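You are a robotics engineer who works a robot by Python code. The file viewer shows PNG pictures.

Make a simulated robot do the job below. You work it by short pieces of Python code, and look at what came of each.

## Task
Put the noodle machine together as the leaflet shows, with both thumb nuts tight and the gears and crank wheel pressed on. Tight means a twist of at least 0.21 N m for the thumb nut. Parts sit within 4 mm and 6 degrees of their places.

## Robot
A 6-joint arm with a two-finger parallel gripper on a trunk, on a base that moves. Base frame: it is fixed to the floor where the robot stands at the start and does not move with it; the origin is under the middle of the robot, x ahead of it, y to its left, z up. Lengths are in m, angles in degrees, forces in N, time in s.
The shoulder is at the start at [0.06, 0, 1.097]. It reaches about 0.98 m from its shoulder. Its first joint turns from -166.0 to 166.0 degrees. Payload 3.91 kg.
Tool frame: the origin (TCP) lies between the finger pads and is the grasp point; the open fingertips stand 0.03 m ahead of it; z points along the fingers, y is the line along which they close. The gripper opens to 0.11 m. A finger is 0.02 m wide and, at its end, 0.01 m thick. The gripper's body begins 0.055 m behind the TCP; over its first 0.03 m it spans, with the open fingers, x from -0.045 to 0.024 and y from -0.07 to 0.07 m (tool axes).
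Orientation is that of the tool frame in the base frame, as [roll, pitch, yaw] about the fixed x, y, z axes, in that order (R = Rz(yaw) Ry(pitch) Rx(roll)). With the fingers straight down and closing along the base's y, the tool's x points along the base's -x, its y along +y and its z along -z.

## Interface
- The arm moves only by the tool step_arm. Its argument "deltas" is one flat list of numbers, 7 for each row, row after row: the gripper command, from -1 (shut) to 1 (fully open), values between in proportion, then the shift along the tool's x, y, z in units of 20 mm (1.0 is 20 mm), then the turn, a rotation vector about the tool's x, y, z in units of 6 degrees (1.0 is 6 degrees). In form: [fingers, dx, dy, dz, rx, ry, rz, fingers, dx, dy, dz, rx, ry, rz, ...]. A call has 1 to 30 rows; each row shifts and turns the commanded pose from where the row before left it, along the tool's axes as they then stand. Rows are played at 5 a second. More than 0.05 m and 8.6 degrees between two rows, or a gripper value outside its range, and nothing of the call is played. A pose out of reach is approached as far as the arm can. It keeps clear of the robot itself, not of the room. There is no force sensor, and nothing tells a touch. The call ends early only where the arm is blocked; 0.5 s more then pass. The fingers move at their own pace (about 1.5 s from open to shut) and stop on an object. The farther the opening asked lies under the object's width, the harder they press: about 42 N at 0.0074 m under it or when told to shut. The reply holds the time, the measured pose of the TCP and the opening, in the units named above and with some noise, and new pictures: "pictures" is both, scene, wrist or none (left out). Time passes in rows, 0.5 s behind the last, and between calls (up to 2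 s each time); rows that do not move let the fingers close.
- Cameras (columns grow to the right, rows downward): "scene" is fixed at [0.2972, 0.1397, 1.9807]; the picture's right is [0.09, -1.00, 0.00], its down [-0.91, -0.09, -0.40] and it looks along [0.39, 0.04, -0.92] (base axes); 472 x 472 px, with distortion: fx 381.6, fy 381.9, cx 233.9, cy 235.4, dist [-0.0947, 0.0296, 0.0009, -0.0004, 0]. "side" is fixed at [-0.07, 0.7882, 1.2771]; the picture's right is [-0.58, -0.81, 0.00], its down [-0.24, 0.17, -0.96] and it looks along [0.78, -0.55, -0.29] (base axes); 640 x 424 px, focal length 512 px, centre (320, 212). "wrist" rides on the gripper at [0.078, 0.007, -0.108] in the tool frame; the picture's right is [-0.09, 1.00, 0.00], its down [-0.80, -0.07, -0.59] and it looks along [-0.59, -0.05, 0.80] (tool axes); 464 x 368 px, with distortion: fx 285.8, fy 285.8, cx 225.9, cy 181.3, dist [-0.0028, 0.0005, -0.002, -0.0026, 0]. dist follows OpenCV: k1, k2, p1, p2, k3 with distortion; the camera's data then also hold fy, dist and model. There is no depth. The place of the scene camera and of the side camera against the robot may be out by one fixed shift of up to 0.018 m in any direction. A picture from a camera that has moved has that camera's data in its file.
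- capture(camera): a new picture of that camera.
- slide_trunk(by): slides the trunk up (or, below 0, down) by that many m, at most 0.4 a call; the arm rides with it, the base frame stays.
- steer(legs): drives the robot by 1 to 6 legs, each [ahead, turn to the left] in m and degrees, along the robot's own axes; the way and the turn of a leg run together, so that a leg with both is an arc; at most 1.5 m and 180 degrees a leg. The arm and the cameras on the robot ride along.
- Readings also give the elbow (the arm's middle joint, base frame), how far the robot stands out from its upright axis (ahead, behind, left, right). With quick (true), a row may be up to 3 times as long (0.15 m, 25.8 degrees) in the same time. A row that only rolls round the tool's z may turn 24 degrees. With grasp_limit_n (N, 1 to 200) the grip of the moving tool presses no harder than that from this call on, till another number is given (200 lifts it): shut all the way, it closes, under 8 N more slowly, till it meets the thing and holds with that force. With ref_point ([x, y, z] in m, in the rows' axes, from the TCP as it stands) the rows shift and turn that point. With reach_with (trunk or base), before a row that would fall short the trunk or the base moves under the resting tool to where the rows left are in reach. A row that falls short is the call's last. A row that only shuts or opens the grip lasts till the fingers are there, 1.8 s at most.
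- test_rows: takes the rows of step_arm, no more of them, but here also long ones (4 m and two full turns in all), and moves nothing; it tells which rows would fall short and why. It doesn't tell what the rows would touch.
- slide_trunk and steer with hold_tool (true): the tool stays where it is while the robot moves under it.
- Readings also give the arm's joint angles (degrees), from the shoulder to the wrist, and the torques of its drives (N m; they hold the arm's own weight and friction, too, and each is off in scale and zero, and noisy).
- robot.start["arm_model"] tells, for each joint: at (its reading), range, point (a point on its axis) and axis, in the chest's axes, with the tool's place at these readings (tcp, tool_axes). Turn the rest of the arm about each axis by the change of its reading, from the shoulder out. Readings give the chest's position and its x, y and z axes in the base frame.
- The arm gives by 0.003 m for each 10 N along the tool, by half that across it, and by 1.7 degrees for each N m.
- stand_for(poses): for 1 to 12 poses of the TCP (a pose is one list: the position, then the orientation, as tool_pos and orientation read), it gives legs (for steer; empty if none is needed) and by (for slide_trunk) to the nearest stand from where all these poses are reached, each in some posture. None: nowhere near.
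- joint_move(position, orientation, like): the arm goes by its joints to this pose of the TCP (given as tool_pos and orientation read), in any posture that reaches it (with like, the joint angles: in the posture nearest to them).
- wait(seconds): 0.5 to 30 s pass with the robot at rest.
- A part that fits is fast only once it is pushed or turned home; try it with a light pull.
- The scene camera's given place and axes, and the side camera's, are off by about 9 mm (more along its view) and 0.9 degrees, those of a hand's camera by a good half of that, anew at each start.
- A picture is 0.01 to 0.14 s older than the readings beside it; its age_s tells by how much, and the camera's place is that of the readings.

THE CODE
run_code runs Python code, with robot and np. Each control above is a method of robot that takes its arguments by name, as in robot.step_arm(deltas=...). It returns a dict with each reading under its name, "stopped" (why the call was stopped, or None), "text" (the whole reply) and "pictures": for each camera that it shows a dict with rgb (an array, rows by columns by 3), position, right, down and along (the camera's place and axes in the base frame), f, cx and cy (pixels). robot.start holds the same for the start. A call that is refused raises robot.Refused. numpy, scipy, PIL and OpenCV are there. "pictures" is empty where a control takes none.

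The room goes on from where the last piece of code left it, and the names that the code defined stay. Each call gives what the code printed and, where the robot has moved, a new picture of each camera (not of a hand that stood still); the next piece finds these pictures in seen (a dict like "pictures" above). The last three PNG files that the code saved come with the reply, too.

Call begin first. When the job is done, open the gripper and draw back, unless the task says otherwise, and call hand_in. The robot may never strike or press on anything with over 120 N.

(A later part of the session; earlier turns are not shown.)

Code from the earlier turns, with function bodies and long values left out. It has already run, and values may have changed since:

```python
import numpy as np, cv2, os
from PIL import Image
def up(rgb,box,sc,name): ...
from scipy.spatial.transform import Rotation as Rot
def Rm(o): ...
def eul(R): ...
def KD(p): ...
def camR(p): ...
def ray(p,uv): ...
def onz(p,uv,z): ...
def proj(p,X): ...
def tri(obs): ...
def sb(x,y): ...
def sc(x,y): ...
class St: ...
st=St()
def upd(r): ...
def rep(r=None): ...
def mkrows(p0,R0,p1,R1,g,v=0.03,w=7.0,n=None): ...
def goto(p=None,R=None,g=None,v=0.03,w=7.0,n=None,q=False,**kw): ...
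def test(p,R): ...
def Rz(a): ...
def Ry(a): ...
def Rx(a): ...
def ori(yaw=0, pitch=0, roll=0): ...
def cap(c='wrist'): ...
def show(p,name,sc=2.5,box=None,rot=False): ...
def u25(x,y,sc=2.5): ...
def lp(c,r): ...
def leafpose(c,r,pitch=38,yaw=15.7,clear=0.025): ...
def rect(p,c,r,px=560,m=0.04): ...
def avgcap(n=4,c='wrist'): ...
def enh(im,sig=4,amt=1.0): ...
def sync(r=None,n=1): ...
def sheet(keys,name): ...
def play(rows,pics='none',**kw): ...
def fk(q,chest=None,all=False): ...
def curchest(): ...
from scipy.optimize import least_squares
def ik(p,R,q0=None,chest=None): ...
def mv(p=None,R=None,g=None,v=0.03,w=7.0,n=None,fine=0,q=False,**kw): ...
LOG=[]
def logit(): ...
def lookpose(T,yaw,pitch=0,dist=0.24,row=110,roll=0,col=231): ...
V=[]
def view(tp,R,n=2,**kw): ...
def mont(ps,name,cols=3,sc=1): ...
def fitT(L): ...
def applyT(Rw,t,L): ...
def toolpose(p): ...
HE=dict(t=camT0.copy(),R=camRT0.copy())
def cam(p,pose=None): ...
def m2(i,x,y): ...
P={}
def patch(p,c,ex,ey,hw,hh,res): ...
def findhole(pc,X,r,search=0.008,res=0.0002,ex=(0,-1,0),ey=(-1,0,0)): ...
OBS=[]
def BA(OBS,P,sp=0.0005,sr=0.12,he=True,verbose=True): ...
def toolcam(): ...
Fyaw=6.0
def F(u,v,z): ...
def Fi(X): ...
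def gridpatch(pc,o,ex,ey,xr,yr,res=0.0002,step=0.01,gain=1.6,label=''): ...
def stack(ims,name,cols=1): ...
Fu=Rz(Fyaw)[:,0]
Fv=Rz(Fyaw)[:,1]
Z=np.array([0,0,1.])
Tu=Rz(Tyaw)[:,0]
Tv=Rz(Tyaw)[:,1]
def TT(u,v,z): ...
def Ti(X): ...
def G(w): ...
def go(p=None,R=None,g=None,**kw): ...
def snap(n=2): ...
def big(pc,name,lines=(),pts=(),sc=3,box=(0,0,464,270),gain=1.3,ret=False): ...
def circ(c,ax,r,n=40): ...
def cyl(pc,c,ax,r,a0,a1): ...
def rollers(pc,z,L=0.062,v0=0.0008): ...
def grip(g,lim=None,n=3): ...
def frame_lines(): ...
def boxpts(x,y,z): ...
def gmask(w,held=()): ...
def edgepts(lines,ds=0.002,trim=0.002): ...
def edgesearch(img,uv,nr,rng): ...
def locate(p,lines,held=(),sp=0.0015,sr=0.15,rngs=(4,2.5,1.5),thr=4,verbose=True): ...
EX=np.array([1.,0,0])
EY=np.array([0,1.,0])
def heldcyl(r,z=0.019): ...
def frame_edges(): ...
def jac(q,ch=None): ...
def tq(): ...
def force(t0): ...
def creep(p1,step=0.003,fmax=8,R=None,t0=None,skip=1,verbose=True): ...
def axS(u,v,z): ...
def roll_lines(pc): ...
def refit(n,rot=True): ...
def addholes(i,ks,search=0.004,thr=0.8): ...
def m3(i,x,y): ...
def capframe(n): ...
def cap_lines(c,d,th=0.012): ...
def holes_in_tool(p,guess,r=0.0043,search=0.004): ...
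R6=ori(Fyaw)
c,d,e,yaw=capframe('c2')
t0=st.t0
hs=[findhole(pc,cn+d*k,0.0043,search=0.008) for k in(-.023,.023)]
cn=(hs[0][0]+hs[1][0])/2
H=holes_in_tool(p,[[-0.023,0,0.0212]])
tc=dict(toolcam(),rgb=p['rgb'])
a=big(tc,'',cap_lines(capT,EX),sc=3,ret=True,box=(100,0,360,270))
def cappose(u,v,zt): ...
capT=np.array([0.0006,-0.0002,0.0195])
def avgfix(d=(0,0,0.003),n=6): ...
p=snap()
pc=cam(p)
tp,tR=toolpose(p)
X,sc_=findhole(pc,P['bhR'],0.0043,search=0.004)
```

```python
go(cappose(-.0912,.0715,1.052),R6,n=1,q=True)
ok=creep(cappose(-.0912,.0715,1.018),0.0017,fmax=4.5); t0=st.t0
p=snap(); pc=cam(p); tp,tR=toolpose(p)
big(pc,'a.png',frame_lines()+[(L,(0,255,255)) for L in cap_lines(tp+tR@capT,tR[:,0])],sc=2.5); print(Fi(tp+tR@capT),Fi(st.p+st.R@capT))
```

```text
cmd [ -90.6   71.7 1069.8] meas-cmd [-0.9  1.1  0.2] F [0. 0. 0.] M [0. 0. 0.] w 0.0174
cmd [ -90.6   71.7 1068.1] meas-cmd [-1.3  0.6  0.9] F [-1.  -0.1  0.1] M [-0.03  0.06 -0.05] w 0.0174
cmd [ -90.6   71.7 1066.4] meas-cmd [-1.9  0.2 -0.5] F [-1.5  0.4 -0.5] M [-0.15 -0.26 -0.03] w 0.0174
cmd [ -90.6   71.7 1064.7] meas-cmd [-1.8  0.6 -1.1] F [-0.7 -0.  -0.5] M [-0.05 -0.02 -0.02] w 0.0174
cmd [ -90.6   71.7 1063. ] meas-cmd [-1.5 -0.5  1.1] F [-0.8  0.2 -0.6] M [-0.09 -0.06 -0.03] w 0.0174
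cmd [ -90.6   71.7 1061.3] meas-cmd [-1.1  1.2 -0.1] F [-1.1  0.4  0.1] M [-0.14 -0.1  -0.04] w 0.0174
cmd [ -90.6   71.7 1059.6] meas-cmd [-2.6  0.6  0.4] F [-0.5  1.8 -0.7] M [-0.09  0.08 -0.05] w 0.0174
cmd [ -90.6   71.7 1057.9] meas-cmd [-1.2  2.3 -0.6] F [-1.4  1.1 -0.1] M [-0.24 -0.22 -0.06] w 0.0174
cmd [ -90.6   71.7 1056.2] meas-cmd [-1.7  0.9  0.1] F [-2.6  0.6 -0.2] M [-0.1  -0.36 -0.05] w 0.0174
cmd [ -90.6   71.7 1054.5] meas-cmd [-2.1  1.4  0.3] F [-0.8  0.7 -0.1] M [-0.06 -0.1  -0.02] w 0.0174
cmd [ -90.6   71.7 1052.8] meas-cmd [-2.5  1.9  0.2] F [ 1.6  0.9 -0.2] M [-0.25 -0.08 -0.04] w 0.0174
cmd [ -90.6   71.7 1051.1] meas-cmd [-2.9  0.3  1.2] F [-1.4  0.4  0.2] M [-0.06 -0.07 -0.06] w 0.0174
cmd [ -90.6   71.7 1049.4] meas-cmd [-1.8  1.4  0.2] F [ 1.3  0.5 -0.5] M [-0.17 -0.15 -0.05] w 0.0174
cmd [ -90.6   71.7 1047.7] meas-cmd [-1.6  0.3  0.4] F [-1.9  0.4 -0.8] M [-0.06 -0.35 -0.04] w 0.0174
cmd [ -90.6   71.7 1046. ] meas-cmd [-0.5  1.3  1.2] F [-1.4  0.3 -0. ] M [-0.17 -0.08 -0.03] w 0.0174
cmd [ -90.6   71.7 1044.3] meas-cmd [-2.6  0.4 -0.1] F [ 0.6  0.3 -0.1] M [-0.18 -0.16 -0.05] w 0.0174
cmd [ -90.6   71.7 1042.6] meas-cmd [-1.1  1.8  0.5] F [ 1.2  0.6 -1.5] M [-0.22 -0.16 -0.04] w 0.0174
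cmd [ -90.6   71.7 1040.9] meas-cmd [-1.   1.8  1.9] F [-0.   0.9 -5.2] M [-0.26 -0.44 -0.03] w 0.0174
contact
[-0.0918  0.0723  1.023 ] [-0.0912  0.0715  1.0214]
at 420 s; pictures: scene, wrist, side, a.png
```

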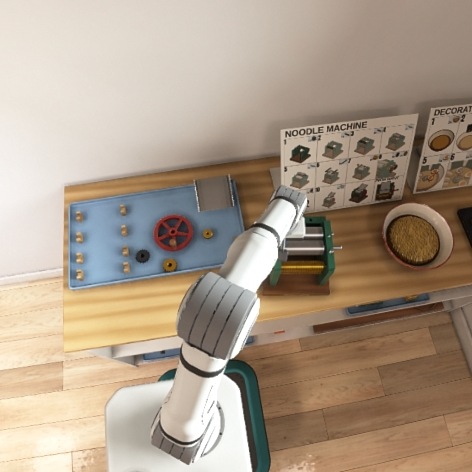

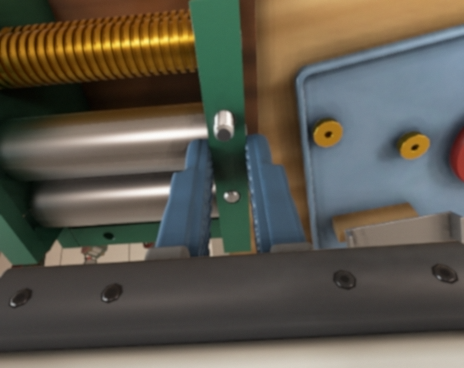

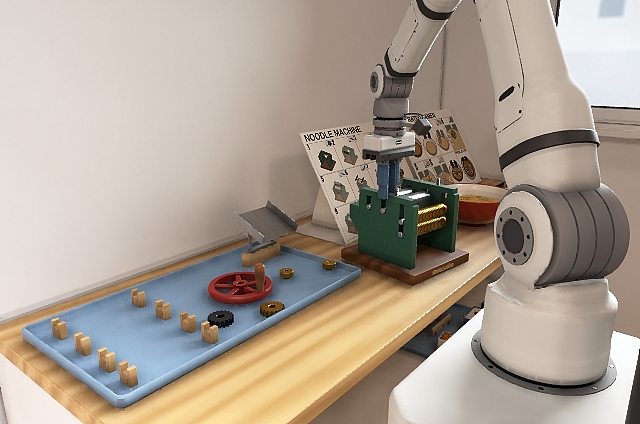

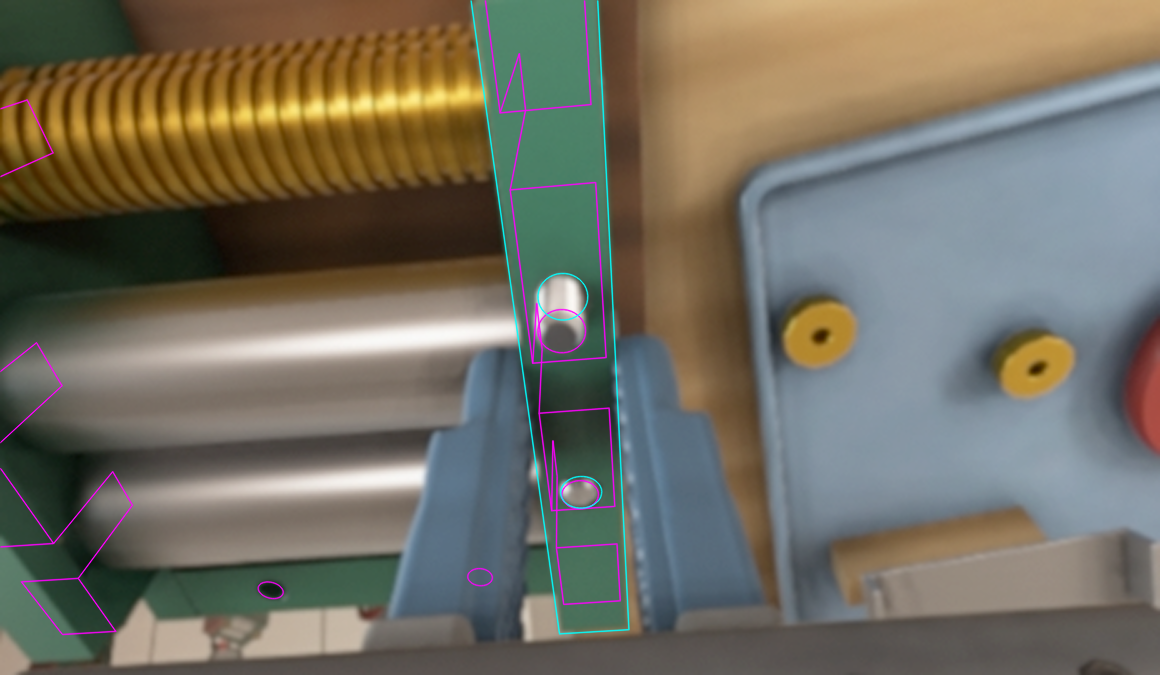

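```python
go(st.p+[0,0,0.001],n=1,q=True); grip(G(0.030))
go(st.p+[0,0,0.03],v=0.01,q=True); go(st.p+[0,0,0.05],v=0.03,g=1,q=True)
go([0.70,0.22,1.12],ori(14,-10),q=True)
nN=len(V)
for T,yaw,pitch,dist in [([0.75,0.23,0.875],14,-10,0.26),([0.75,0.23,0.875],14,20,0.27),([0.75,0.23,0.875],-76,0,0.26)]:
    tp,R=lookpose(T,yaw,pitch,dist); q,e_=ik(tp,R); print(yaw,tp,round(e_,2),q)
    view(tp,R,n=3)
refit(4,rot=False)
for i in range(nN,nN+3): addholes(i,['n1','n2','hub'])
BA(OBS,P)
ims=[]
for k in('n1','n2'):
    for i in range(nN,nN+3): ims.append(gridpatch(cam(V[i]),P[k],Tv,Tu,(0.03,-0.03),(0.03,-0.03),res=0.00014,step=0.005,gain=1.1))
stack(ims,'a.png',3)
```

```text
t 422.1 pos [0.6841, 0.0716, 1.0421] ori [-180.0, 0.4, -174.0] w 0.0305 err mm [-0.1  1.1  0.2] deg [ 0.  -0.4  0. ] stop None
14 [0.7523 0.2288 1.0156] 0.0 [ 15.5282  33.576    0.      93.881   -2.889   62.2434 -13.303 ]
t 427.2 pos [0.7506, 0.231, 1.0156] ori [-179.6, -9.8, -166.4] w 0.1099 err mm [-1.7  2.2  0. ] deg [-0.3 -0.3 -0.3] stop None
14 [0.6772 0.2102 1.005 ] 0.0 [ 22.3726  16.0093   0.     127.8668  23.0794  18.855  -42.4737]
t 428.8 pos [0.677, 0.2109, 1.0048] ori [-179.6, 20.4, -165.9] w 0.1099 err mm [-0.2  0.7 -0.2] deg [-0.3 -0.5 -0. ] stop None
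-76 [0.7429 0.2515 1.0138] 0.0 [ 14.1051  28.1903   0.     103.1311   0.0172  48.6682  76.5449]
t 432.0 pos [0.7416, 0.2509, 1.013] ori [179.9, 0.1, 104.2] w 0.1099 err mm [-1.3 -0.6 -0.8] deg [-0.1 -0.1  0.2] stop None
shift [-0.9882  0.742  -0.7267]
72 n1 [-0.3 -0.1  0. ] 0.97
72 n2 [0.3 0.9 0. ] 0.91
72 hub [-0.5 -0.1  0. ] 0.98
73 n1 [-0.9 -0.1  0. ] 0.95
73 n2 [-1.1  1.7  0. ] 0.85
73 hub [-0.7  0.1  0. ] 0.97
74 n1 [-0.1  0.1  0. ] 0.93
74 n2 [0.3 1.9 0. ] 0.9
px rms 0.11879248041735561 HE dt [-0.2137 -2.8062  6.8853] +- [0.3493 0.3179 0.6971] dR [-0.2332  0.3722  0.0786] +- [0.0677 0.0613 0.0617]
pose dev rms mm [0.1718 0.2981 0.307 ] deg [0.0538 0.0396 0.0468]
bhL [0.778  0.0434 0.9801] [0.31 0.24 0.7 ]
bhR [ 0.7853 -0.0262  0.9803] [0.34 0.24 0.72]
c1a [0.8486 0.4165 0.8715] [0.25 0.22 0.7 ]
c1b [0.8412 0.4618 0.8714] [0.27 0.27 0.71]
c2a [0.9115 0.3563 0.8716] [0.33 0.29 0.72]
c2b [0.8982 0.4004 0.8714] [0.31 0.25 0.69]
gb [0.6634 0.4688 0.8709] [0.31 0.3  0.76]
gy [0.6428 0.3791 0.8703] [0.31 0.26 0.76]
hub [0.7496 0.3865 0.8785] [0.18 0.18 0.66]
n1 [0.7564 0.277  0.8751] [0.2  0.22 0.67]
n2 [0.7422 0.1784 0.8749] [0.37 0.33 0.82]
at 432 s; pictures: scene, wrist, side, a.png
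```

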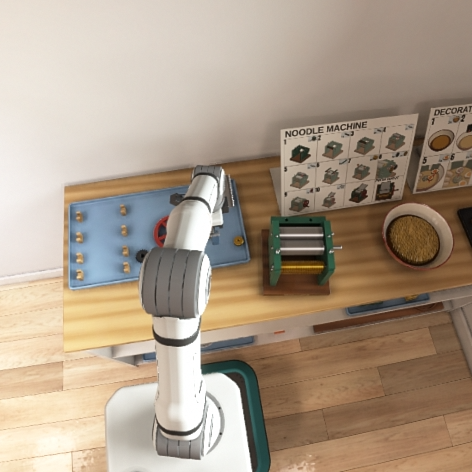

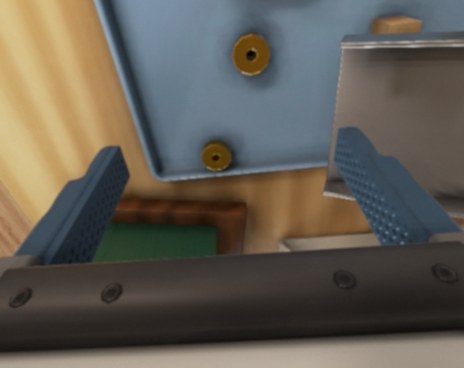

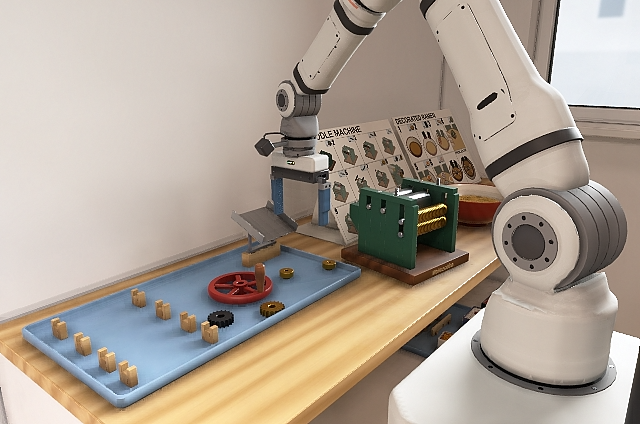

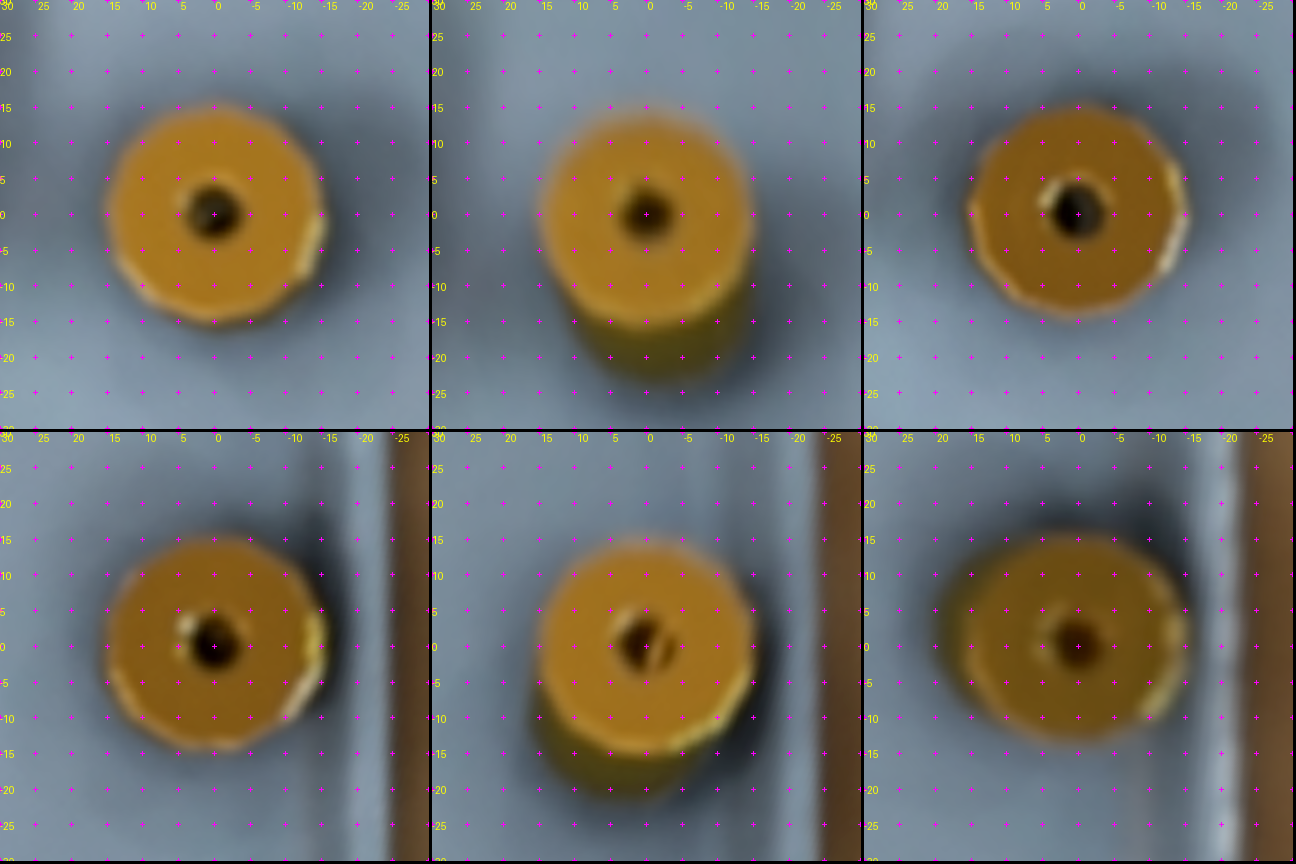

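```python
camT=HE['t'].copy(); camRT=HE['R'].copy()
Rn=ori(25)
go(P['n1']+[-0.02,0,0.16],ori(-20),G(0.044),q=True); go(P['n1']+[0,0,0.14],Rn,q=True); go(P['n1']+[0,0,0.045],v=0.015)
def finddisc(pc,X,r,ex,ey,rh=None,search=0.004,res=0.0001,ret=False,sector=None):
    """fit circle of radius r on plane through X by radial edges; returns centre"""
    X=np.array(X,float); ex=np.array(ex,float); ey=np.array(ey,float); img=np.asarray(pc['rgb'],np.float32)
    an=np.radians(np.arange(0,360,4.0)) if sector is None else np.radians(np.concatenate([np.arange(a,b,3.0) for a,b in sector]))
    N=np.cos(an)[:,None]*ex+np.sin(an)[:,None]*ey
    for rng in(5,3,2):
        Q=X+r*N; uv=proj(pc,Q); t=proj(pc,Q+1e-4*np.cross(np.cross(ex,ey),N))-uv; t/=np.linalg.norm(t,axis=1)[:,None]; nr=np.c_[-t[:,1],t[:,0]]
        d,g=edgesearch(img,uv,nr,rng); k=g>3; tgt=uv+d[:,None]*nr
        f=lambda x: ((proj(pc,X+x[0]*ex+x[1]*ey+(r+x[2])*N[k])-tgt[k])*nr[k]).sum(1)
        o=least_squares(lambda x:np.r_[f(x),x[2]/0.0005],np.zeros(3),x_scale=0.001,loss='soft_l1',f_scale=0.4); X=X+o.x[0]*ex+o.x[1]*ey; r=r+o.x[2]
    return X,r,int(k.sum()),float(np.median(abs(o.fun)))
p=snap(); tp,tR=toolpose(p); tc=dict(toolcam(),rgb=p['rgb']); g0=tR.T@(P['n1']-tp); print(g0)
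print(holes_in_tool(p,[g0],r=0.0042), finddisc(tc,g0,0.0148,EX,EY,sector=[(80,280)]))
big(tc,'a.png',[circ(g0,Z,0.015),circ(g0,Z,0.004)],sc=4,box=(120,50,340,220))
```

```text
t 437.8 pos [0.7583, 0.2781, 0.9206] ori [-179.9, 0.1, -155.3] w 0.0444 err mm [1.9 1.1 0.5] deg [-0.  -0.1 -0.3] stop None
[ 0.0013 -0.      0.0459]
[(array([0.0013, 0.0003, 0.0459]), np.float32(0.9839581))] (array([0.0016, 0.0005, 0.0459]), np.float64(0.014828027844751788), 67, 0.19380495102238338)
at 438 s; pictures: scene, wrist, side, a.png
```

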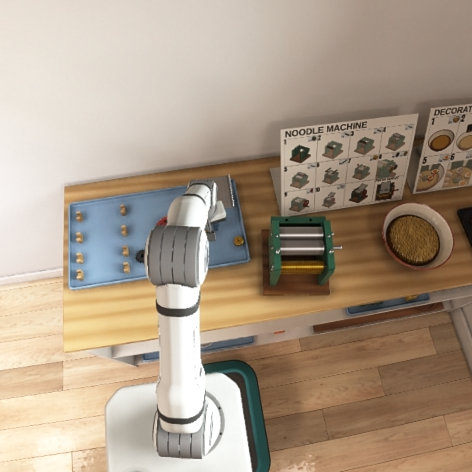

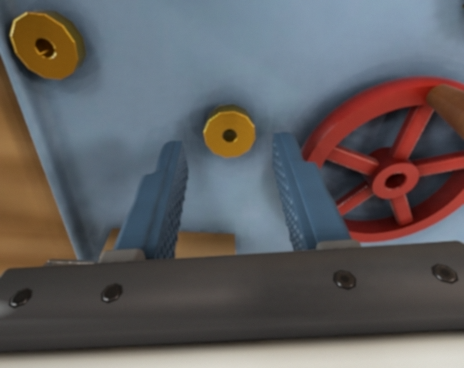

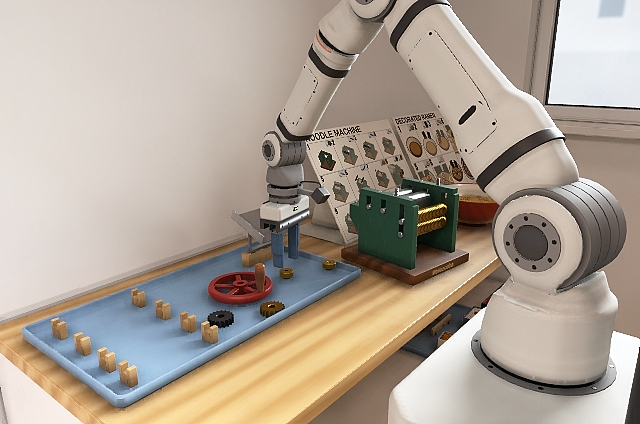

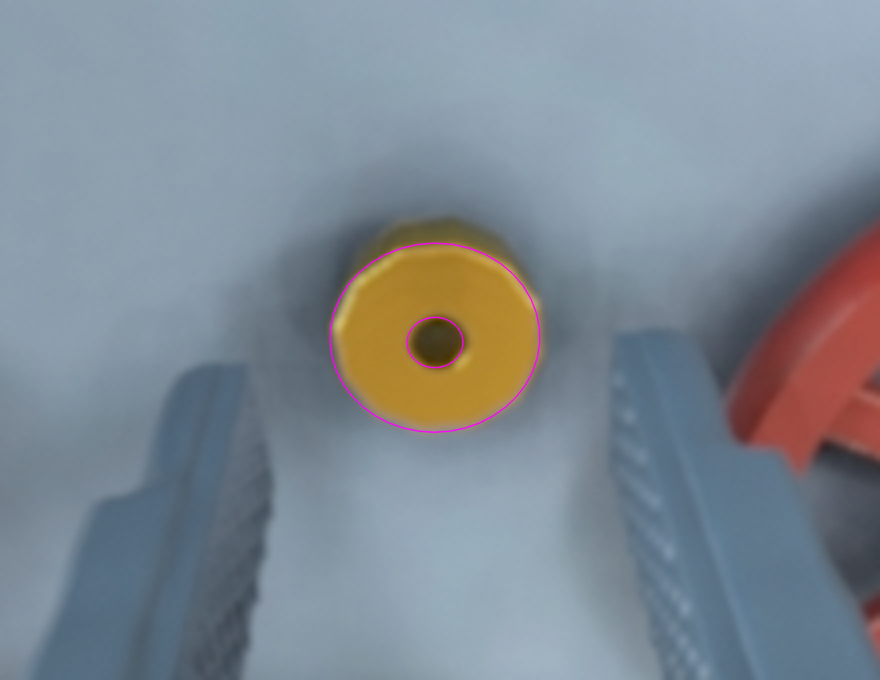

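```python
go(st.p+st.R@[0.0014,0.0004,0.010],v=0.005,q=True)
creep(st.p+[0,0,-0.0184],0.005,fmax=5)
grip(-1)
go(st.p+[0,0,0.02],v=0.007,q=True); go(st.p+[-0.01,0,0.08],v=0.02,q=True)
def nut_in_hand(p,z=0.0175,name='a.png'):
    tc=dict(toolcam(),rgb=p['rgb']); h=holes_in_tool(p,[[0,0,z]],r=0.0042)[0]; d=finddisc(tc,[0,0,z],0.0148,EX,EY,sector=[(130,230)])
    print('hole',h,'disc',d); big(tc,name,[circ(h[0],Z,0.015),circ(h[0],Z,0.004),circ(h[0]+[0,0,.015],Z,0.015)],sc=6,box=(150,100,310,220)); return h[0]
p=snap(3); nutT=nut_in_hand(p)
```

```text
cmd [  1.4 269.4 905.5] meas-cmd [ 0.5 -1.8  0.3] F [0. 0. 0.] M [0. 0. 0.] w 0.0444
cmd [  1.4 269.4 900.9] meas-cmd [ 0.4 -2.   0.6] F [-1.6 -0.1  0.9] M [-0.   -0.35  0.01] w 0.0444
cmd [  1.4 269.4 896.3] meas-cmd [ 0.  -0.9  0. ] F [-1.6  0.   0.6] M [-0.01 -0.36 -0.01] w 0.0444
cmd [  1.4 269.4 891.7] meas-cmd [-0.3  0.4  0.2] F [-2.   0.1  0.8] M [-0.02 -0.46  0.03] w 0.0444
t 442.0 pos [0.7549, 0.2772, 0.8923] ori [-180.0, 0.1, -154.6] w 0.028 err mm [-0.1  0.5  0.6] deg [ 0.  -0.1  0.4] stop None
hole (array([-0.0016, -0.0003,  0.0175]), np.float32(0.9711978)) disc (array([-0.0018, -0.0004,  0.0175]), np.float64(0.0145624962264568), 34, 0.2796046012676096)
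at 444 s; pictures: scene, wrist, side, a.png
```

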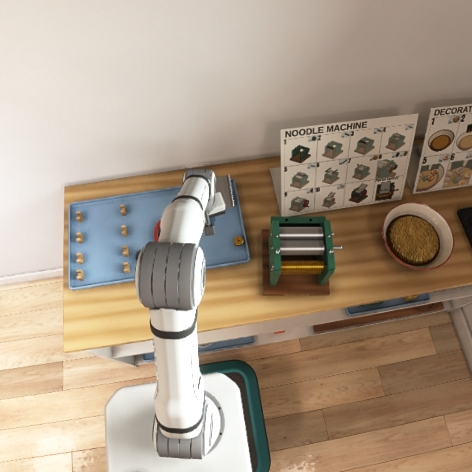

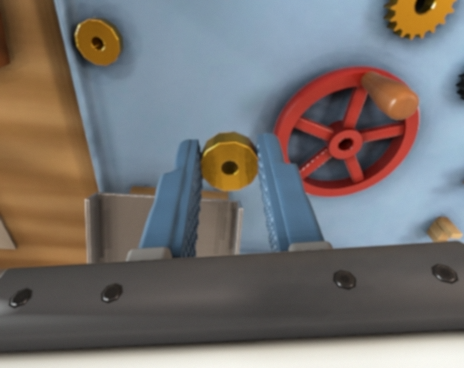

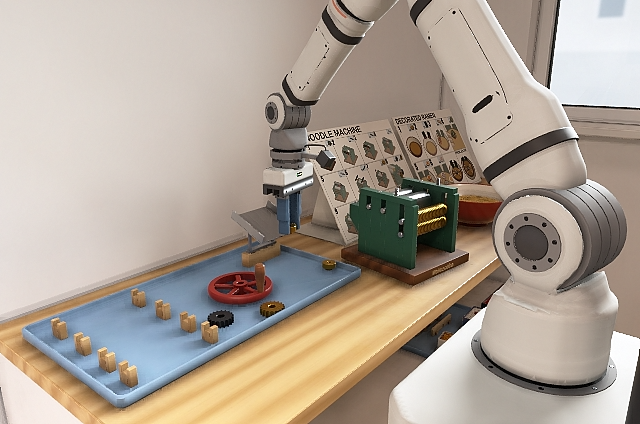

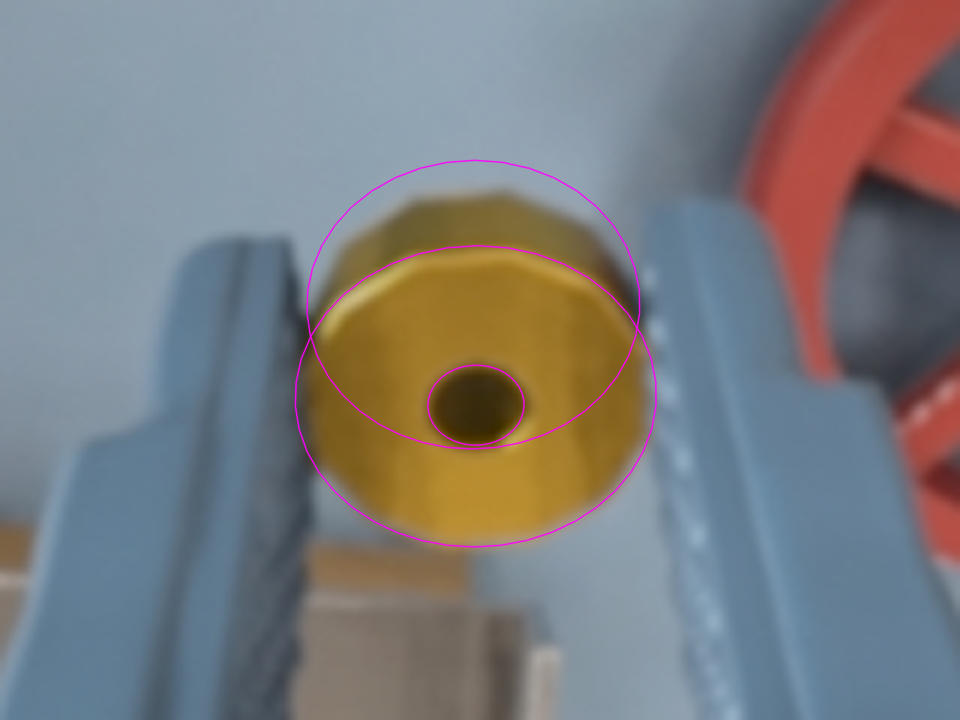

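```python
st.yaw=25.0
def turnto(yaw,S=None,off=np.zeros(3),g=None,w=8.0,q=True):
    """roll the tool (fingers down) to yaw; the tool point off goes straight to S"""
    S0=st.p+st.R@off; S=S0 if S is None else np.array(S,float); g=st.g if g is None else g
    n=max(1,int(np.ceil(abs(yaw-st.yaw)/w-1e-9)),int(np.ceil(np.linalg.norm(S-S0)/0.025))); rows=[];p,R=st.p.copy(),st.R.copy()
    for i in range(1,n+1):
        R1=ori(st.yaw+(yaw-st.yaw)*i/n); p1=S0+(S-S0)*i/n-R1@off
        rows+=mkrows(p,R,p1,R1,g,n=1); p,R=p1,R1
    r=play(rows); st.yaw=yaw; logit()
    if not q: rep(r)
    return r
SR=F(-0.1145,-0.072,1.0375)
go(st.p+[-0.03,0,0.14],q=True)
turnto(-55,SR+[0,0,0.085],q=False)
pa=snap(3)
turnto(125,SR+[0,0,0.085],q=False); print(st.last['joint angles'])
pb=snap(3)
stack([gridpatch(cam(x),SR,Fv,Fu,(0.015,-0.015),(0.015,-0.015),res=0.00005,step=0.002,gain=1.0) for x in(pa,pb)],'a.png',2)
print([Fi(toolpose(x)[0]) for x in (pa,pb)],[Fi(cam(x)['position']) for x in (pa,pb)])
```

```text
t 449.4 pos [0.6736, -0.0758, 1.1229] ori [-180.0, 0.3, 124.8] w 0.028 err mm [-1.8 -0.9  0.4] deg [-0.2 -0.2 -0.2] stop None
t 454.6 pos [0.6753, -0.0748, 1.1231] ori [-179.6, -0.1, -55.1] w 0.028 err mm [-0.1  0.1  0.6] deg [ 0.1 -0.4 -0.1] stop None
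[49.7, 25.3, 0.0, 88.7, 0.3, 65.8, -160.1]
[array([-0.1154, -0.0722,  1.1233]), array([-0.1144, -0.072 ,  1.1233])] [array([-0.1494, -0.0016,  1.2241]), array([-0.0809, -0.1422,  1.2244])]
at 455 s; pictures: scene, wrist, side, a.png
```

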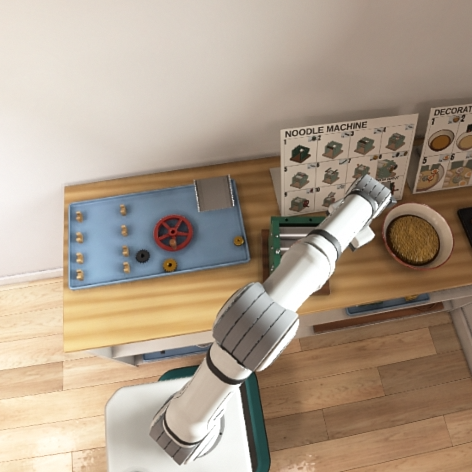

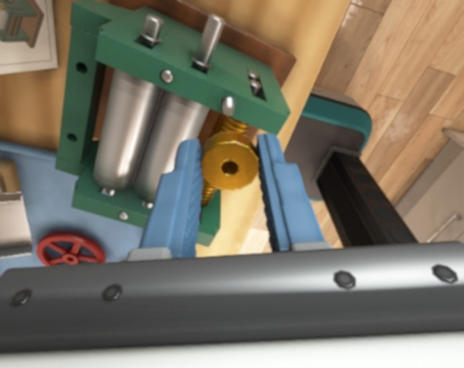

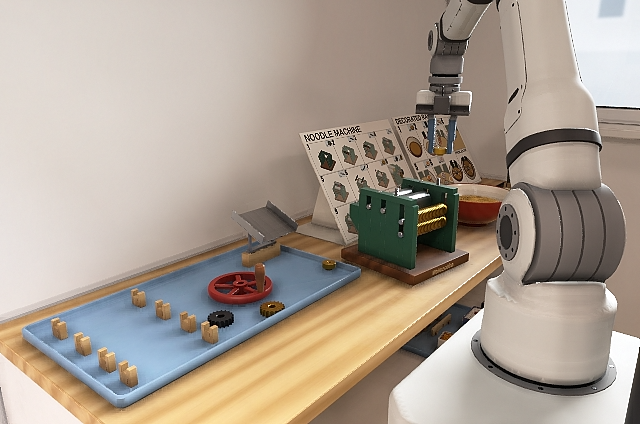

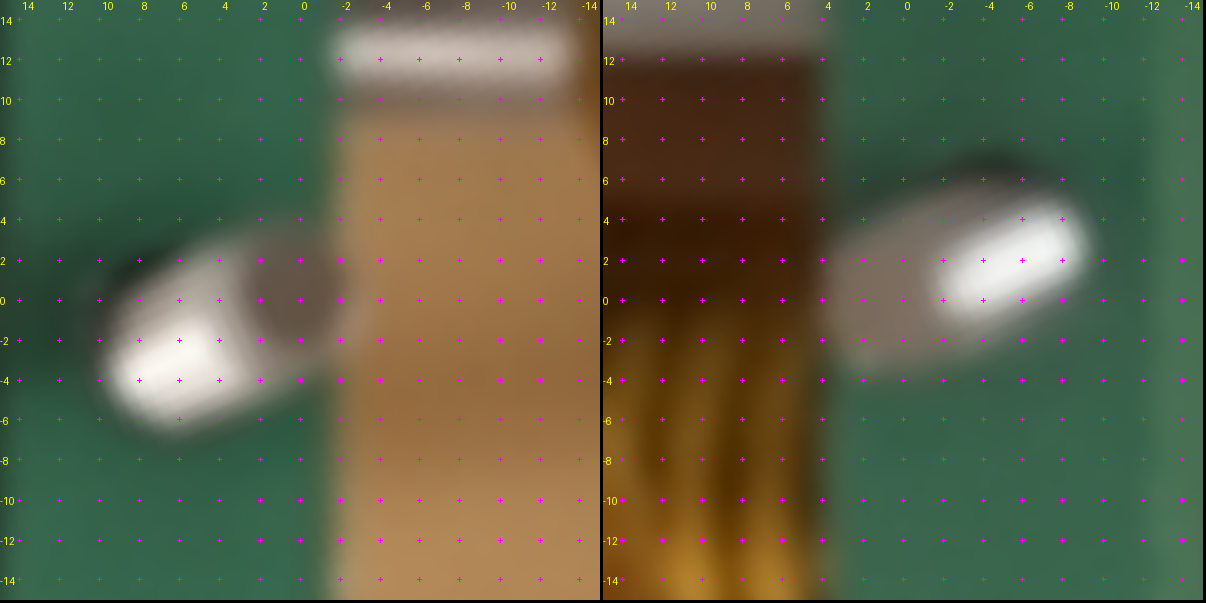

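```python
SR=F(-0.1140,-0.0714,0); nOff=np.array([-0.0014,-0.0003,0])
turnto(125,SR+[0,0,1.095],nOff); turnto(125,SR+[0,0,1.078],nOff)
ok=creep(st.p+[0,0,-0.022],0.001,fmax=4); t0=st.t0
p=snap(3); nut_in_hand(p)
```

```text
cmd [-113.6  -72.8 1077. ] meas-cmd [ 0.2 -1.3  2.3] F [0. 0. 0.] M [0. 0. 0.] w 0.028
cmd [-113.6  -72.8 1076. ] meas-cmd [-0.7 -0.9  1.6] F [ 0.7 -0.3  0.5] M [0.15 0.21 0.03] w 0.028
cmd [-113.6  -72.8 1075. ] meas-cmd [ 1.  -1.3  0.8] F [-0.4 -0.2  0.1] M [ 0.02 -0.08  0.04] w 0.028
cmd [-113.6  -72.8 1074. ] meas-cmd [-0.5 -1.3  0. ] F [-0.3  0.2 -0.1] M [-0.06 -0.06  0.06] w 0.028
cmd [-113.6  -72.8 1073. ] meas-cmd [-0.5 -1.2  0.9] F [-0.3  0.2  1. ] M [0.02 0.02 0.05] w 0.028
cmd [-113.6  -72.8 1072. ] meas-cmd [-0.5 -1.2  1.9] F [ 0.4 -0.5 -0.4] M [ 0.06  0.09 -0.02] w 0.028
cmd [-113.6  -72.8 1071. ] meas-cmd [ 0.6 -0.2  1. ] F [ 0.3 -0.1 -0.1] M [-0.03  0.09  0.03] w 0.028
cmd [-113.6  -72.8 1070. ] meas-cmd [ 0.2 -1.   1.1] F [0.1 0.2 0.5] M [-0.12  0.12  0.02] w 0.028
cmd [-113.6  -72.8 1069. ] meas-cmd [ 0.3 -1.   1.9] F [ 0.5 -0.5 -0.2] M [0.08 0.08 0.04] w 0.028
cmd [-113.6  -72.8 1068. ] meas-cmd [ 0.2 -1.1  2.6] F [ 0.8  0.  -2.9] M [-0.01  0.04 -0.03] w 0.028
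cmd [-113.6  -72.8 1067. ] meas-cmd [-0.2 -1.3  1.6] F [ 0.5 -0.1  0.5] M [0.07 0.06 0.03] w 0.028
cmd [-113.6  -72.8 1066. ] meas-cmd [ 1.  -1.8  1. ] F [ 0.7 -1.4  0.4] M [0.3  0.1  0.06] w 0.028
cmd [-113.6  -72.8 1065. ] meas-cmd [-0.8 -0.6  0.7] F [0.1 1.1 0.9] M [-0.19 -0.03  0.03] w 0.028
cmd [-113.6  -72.8 1064. ] meas-cmd [-0.7 -0.7  1.6] F [2.6 0.6 0.2] M [-0.03  0.17  0.02] w 0.028
cmd [-113.6  -72.8 1063. ] meas-cmd [-1.  -0.6  2.1] F [ 0.7 -0.1  0.5] M [0.16 0.03 0.05] w 0.028
cmd [-113.6  -72.8 1062. ] meas-cmd [-0.8 -1.5  1.3] F [ 0.8 -0.3  0.5] M [0.1  0.14 0.02] w 0.028
cmd [-113.6  -72.8 1061. ] meas-cmd [-0.5 -0.9  0.6] F [ 3.1 -0.2  0.9] M [ 0.07 -0.38  0.04] w 0.0281
cmd [-113.6  -72.8 1060. ] meas-cmd [-0.6 -0.8  1.6] F [ 2.4  3.1 -2.4] M [-0.22 -0.1   0.02] w 0.028
cmd [-113.6  -72.8 1059. ] meas-cmd [-0.6 -0.9  2.6] F [ 2.9 -1.2 -2.4] M [ 0.29 -0.06  0.04] w 0.028
cmd [-113.6  -72.8 1058. ] meas-cmd [-0.6 -0.9  3.6] F [ 3.2 -0.6 -5.1] M [0.04 0.01 0.02] w 0.028
contact
hole (array([-0.0017,  0.0001,  0.0175]), np.float32(0.9745997)) disc (array([-0.0022, -0.0003,  0.0175]), np.float64(0.014473795124974476), 32, 0.35891099454512104)
at 465 s; pictures: scene, wrist, side, a.png
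```

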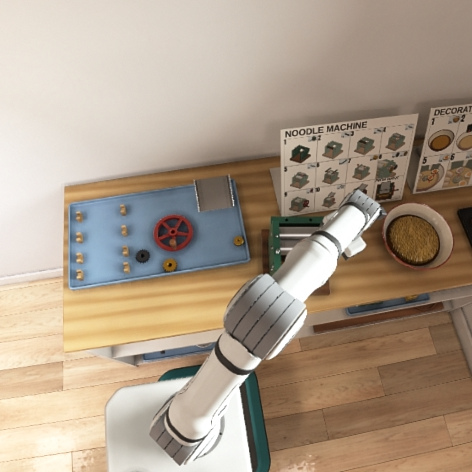

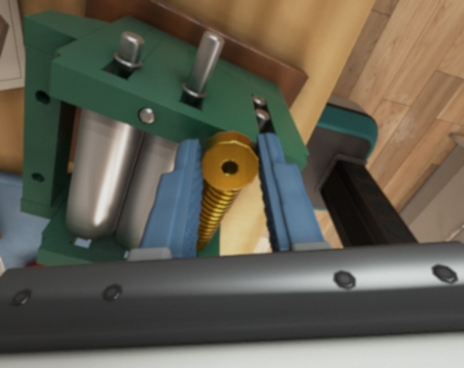

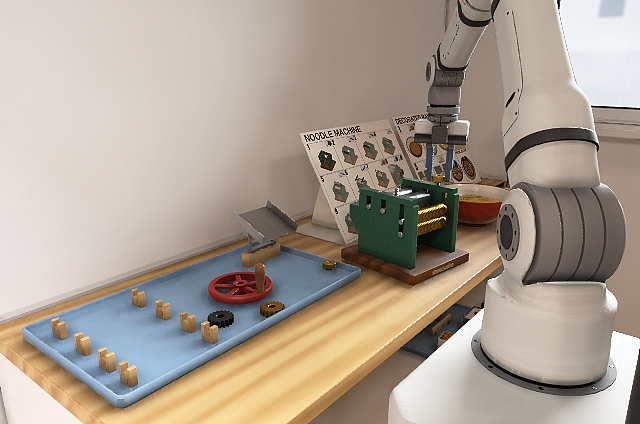

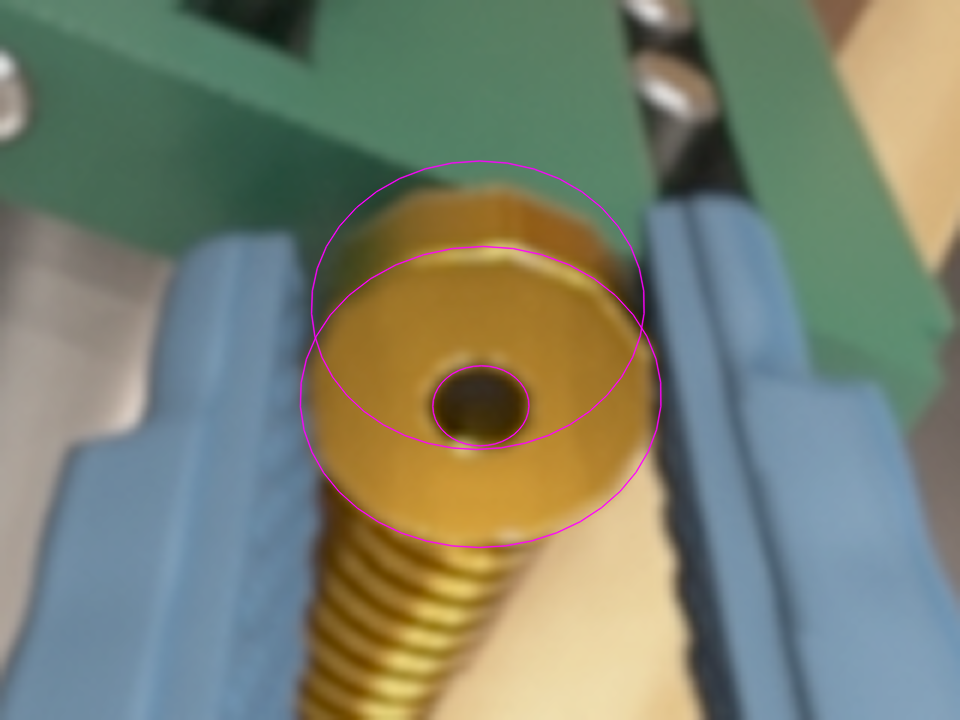

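```python
def screw(S,off,yaw1,zc,step=24,feed=0.0,tmax=0.3,t0=None,base=0.0):
    out=[]
    while st.yaw>yaw1+1e-6:
        y=max(yaw1,st.yaw-step); zc-=feed*(st.yaw-y)/360
        r=turnto(y,np.r_[S[:2],zc],off); f=force(t0); tz=r['joint torques'][6]
        lag=np.degrees(Rot.from_matrix(st.mR@st.R.T).as_rotvec())[2]
        print('yaw %.0f J7 %.0f zc %.1f zm %.1f'%(y,r['joint angles'][6],zc*1e3,st.mp[2]*1e3),'T7',tz,'lag %.1f'%lag,'F',np.round(f[:3],1),'dxy',np.round((st.mp-st.p)[:2]*1e3,1),'w',r['width'])
        if abs(tz-base)>tmax or np.linalg.norm(f[:3])>20: print('stop'); return zc,False
    return zc,True
zc,ok=screw(SR,nOff,-40,1.058,feed=0.002,t0=t0)
p=snap(3); nut_in_hand(p)
```

```text
yaw 101 J7 -136 zc 1057.9 zm 1061.6 T7 0.06 lag 0.4 F [ 1.4 -0.4 -4.1] dxy [ 0.1 -2. ] w 0.028
yaw 77 J7 -112 zc 1057.7 zm 1060.9 T7 0.04 lag 0.3 F [ 2.8  2.3 -2.5] dxy [-0.4 -1.1] w 0.028
yaw 53 J7 -88 zc 1057.6 zm 1060.4 T7 0.0 lag 0.4 F [ 3.3  1.5 -1.5] dxy [-2.1 -1.4] w 0.028
yaw 29 J7 -64 zc 1057.5 zm 1060.4 T7 0.05 lag 0.3 F [ 5.5  1.9 -1.6] dxy [-2.3 -1.5] w 0.028
yaw 5 J7 -40 zc 1057.3 zm 1060.6 T7 0.06 lag 0.6 F [ 5.5 -1.4 -2. ] dxy [-0.7 -1.7] w 0.028
yaw -19 J7 -16 zc 1057.2 zm 1060.8 T7 -0.02 lag 0.5 F [ 5.   2.1 -2.1] dxy [-2.6 -0.5] w 0.028
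yaw -40 J7 5 zc 1057.1 zm 1060.8 T7 0.01 lag 0.4 F [ 5.5  1.2 -2.3] dxy [-1.5 -0. ] w 0.028
hole (array([-0.0019, -0.0006,  0.0175]), np.float32(0.84810716)) disc (array([-0.0009,  0.0004,  0.0175]), np.float64(0.014637828876190815), 34, 0.19384844778107543)
at 471 s; pictures: scene, wrist, side, a.png
```

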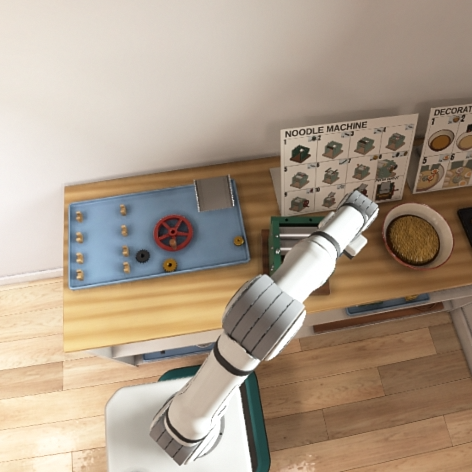

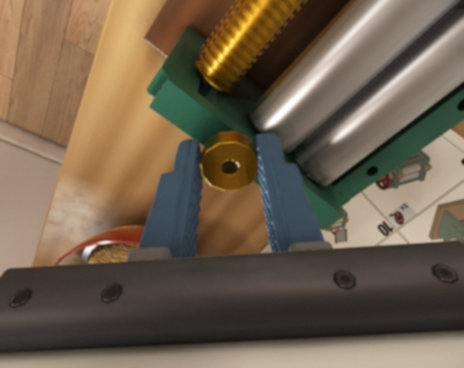

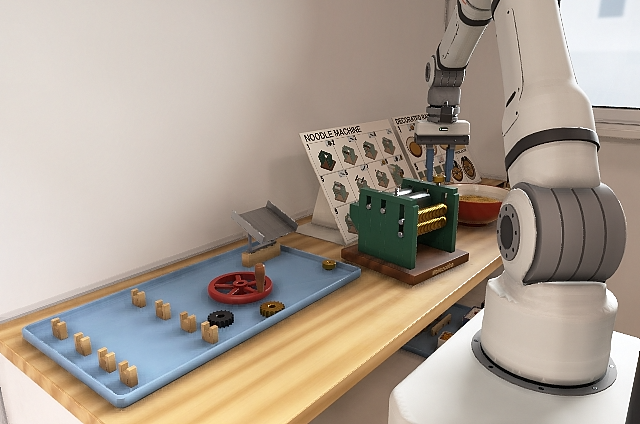

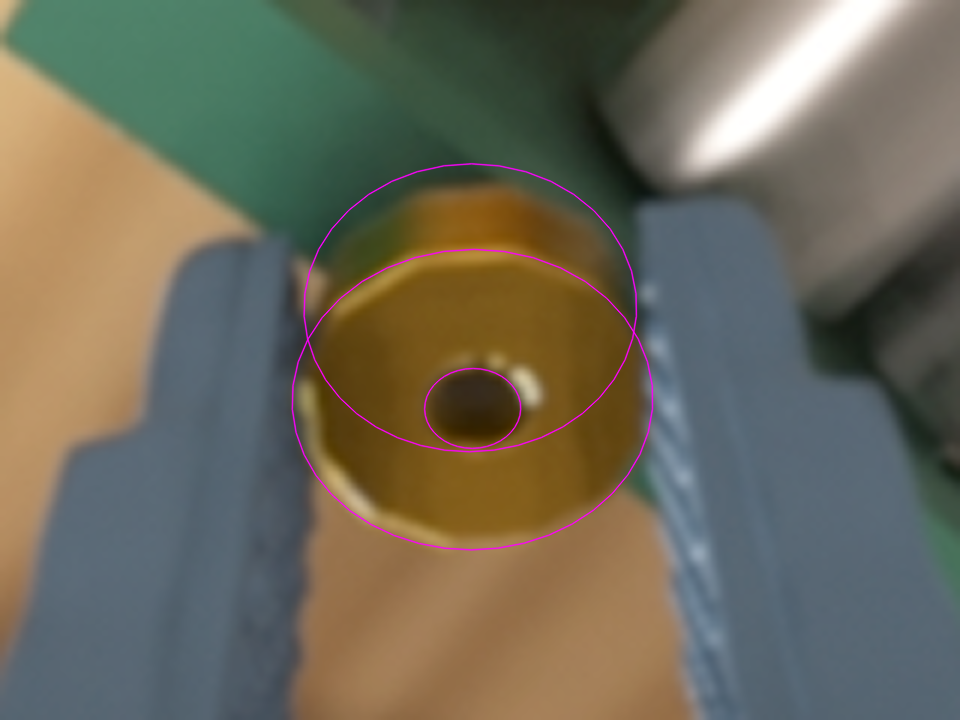

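```python
SR=SR+[-0.0008,-0.0002,0]
zc,ok=screw(SR,nOff,-200,zc,feed=0.003,t0=t0)
p=snap(3); nut_in_hand(p)
```

```text
yaw -64 J7 29 zc 1056.9 zm 1060.7 T7 0.12 lag 0.3 F [ 2.5  1.5 -4.3] dxy [-0.7  0.3] w 0.028
yaw -88 J7 53 zc 1056.7 zm 1060.6 T7 0.01 lag 0.5 F [ 2.8 -0.9 -2.1] dxy [-0.8  0.4] w 0.028
yaw -112 J7 77 zc 1056.5 zm 1060.4 T7 -0.01 lag 0.1 F [ 2.6 -0.4 -4.3] dxy [-1.1 -1.3] w 0.028
yaw -136 J7 101 zc 1056.3 zm 1060.8 T7 0.0 lag 0.3 F [ 1.6  0.3 -4.6] dxy [-0.5  0.2] w 0.028
yaw -160 J7 125 zc 1056.1 zm 1060.4 T7 -0.03 lag 0.3 F [ 0.2  0.6 -4.9] dxy [0.6 0.2] w 0.0281
yaw -184 J7 149 zc 1055.9 zm 1060.1 T7 0.03 lag 0.4 F [ 1.2 -2.3 -4.7] dxy [0.6 0.1] w 0.028
yaw -200 J7 165 zc 1055.8 zm 1060.0 T7 0.06 lag 0.4 F [ 1.7 -2.4 -4.5] dxy [ 0.6 -0. ] w 0.028
hole (array([-0.0019,  0.0001,  0.0175]), np.float32(0.94100565)) disc (array([-0.0033,  0.0001,  0.0175]), np.float64(0.013539107337722478), 34, 0.31724436960437324)
at 478 s; pictures: scene, wrist, side, a.png
```

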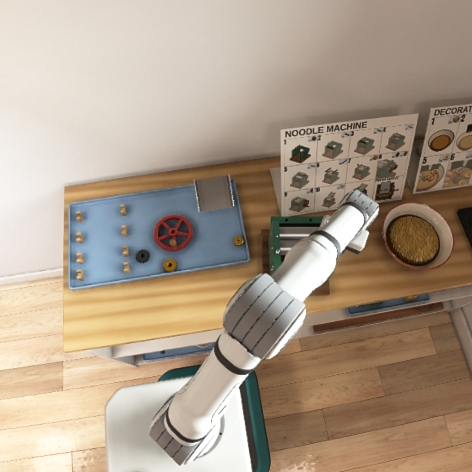

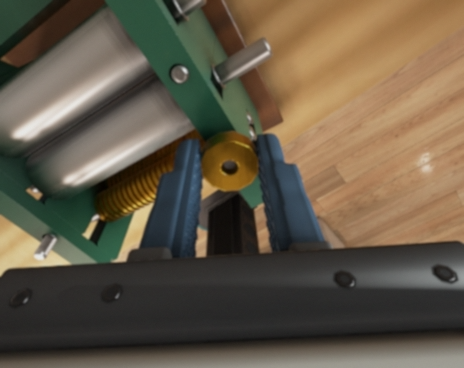

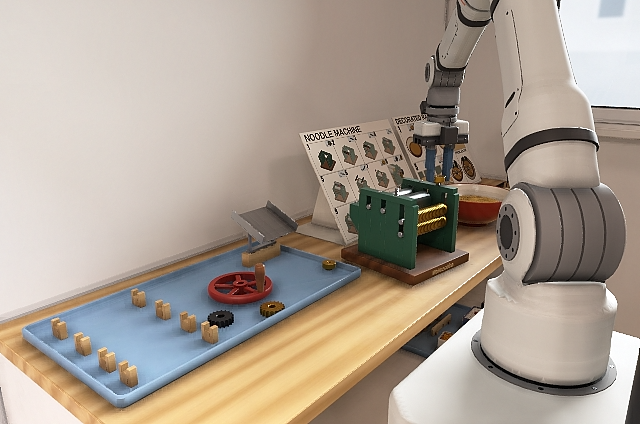

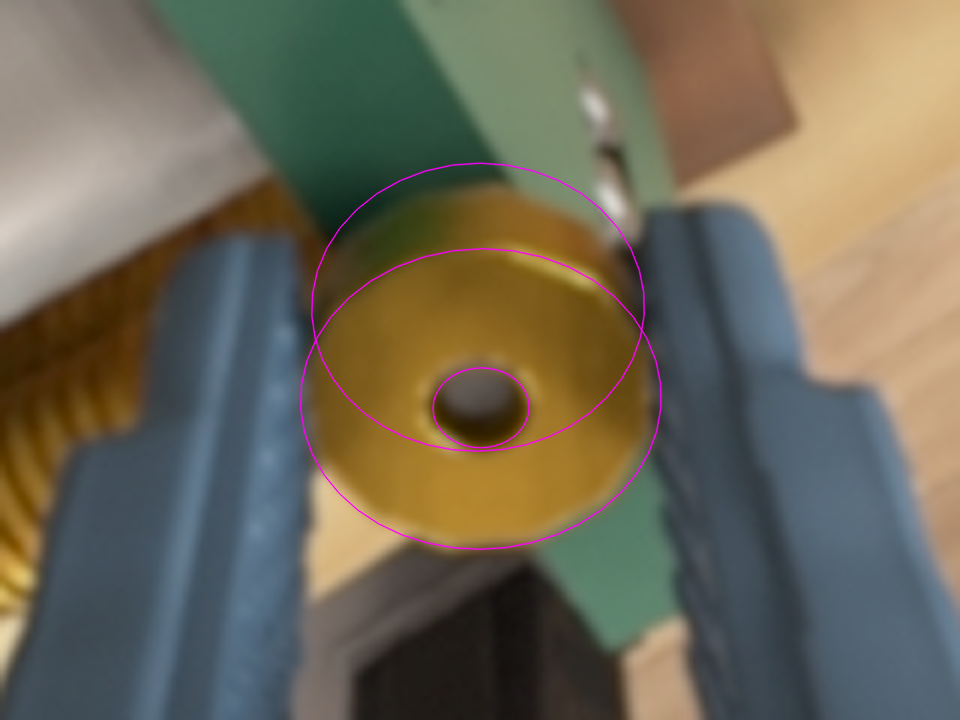

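```python
for z in (1.0575,1.059,1.0605,1.062,1.063,1.0605):
    r=turnto(st.yaw,np.r_[SR[:2],z],nOff); print(z,st.mp[2],force(t0)[:3])
```

```text
1.0575 1.06 [-0.7977  0.0793  0.0759]
1.059 1.06 [-0.8637  0.6931  2.5286]
1.0605 1.06 [-0.2297  0.1395  5.3232]
1.062 1.06 [ 0.4859 -0.239  10.461 ]
1.063 1.06 [ 1.0762 -0.7128 13.1764]
1.0605 1.06 [ 2.9762 -1.4521  8.7929]
at 480 s; pictures: scene, wrist, side
```

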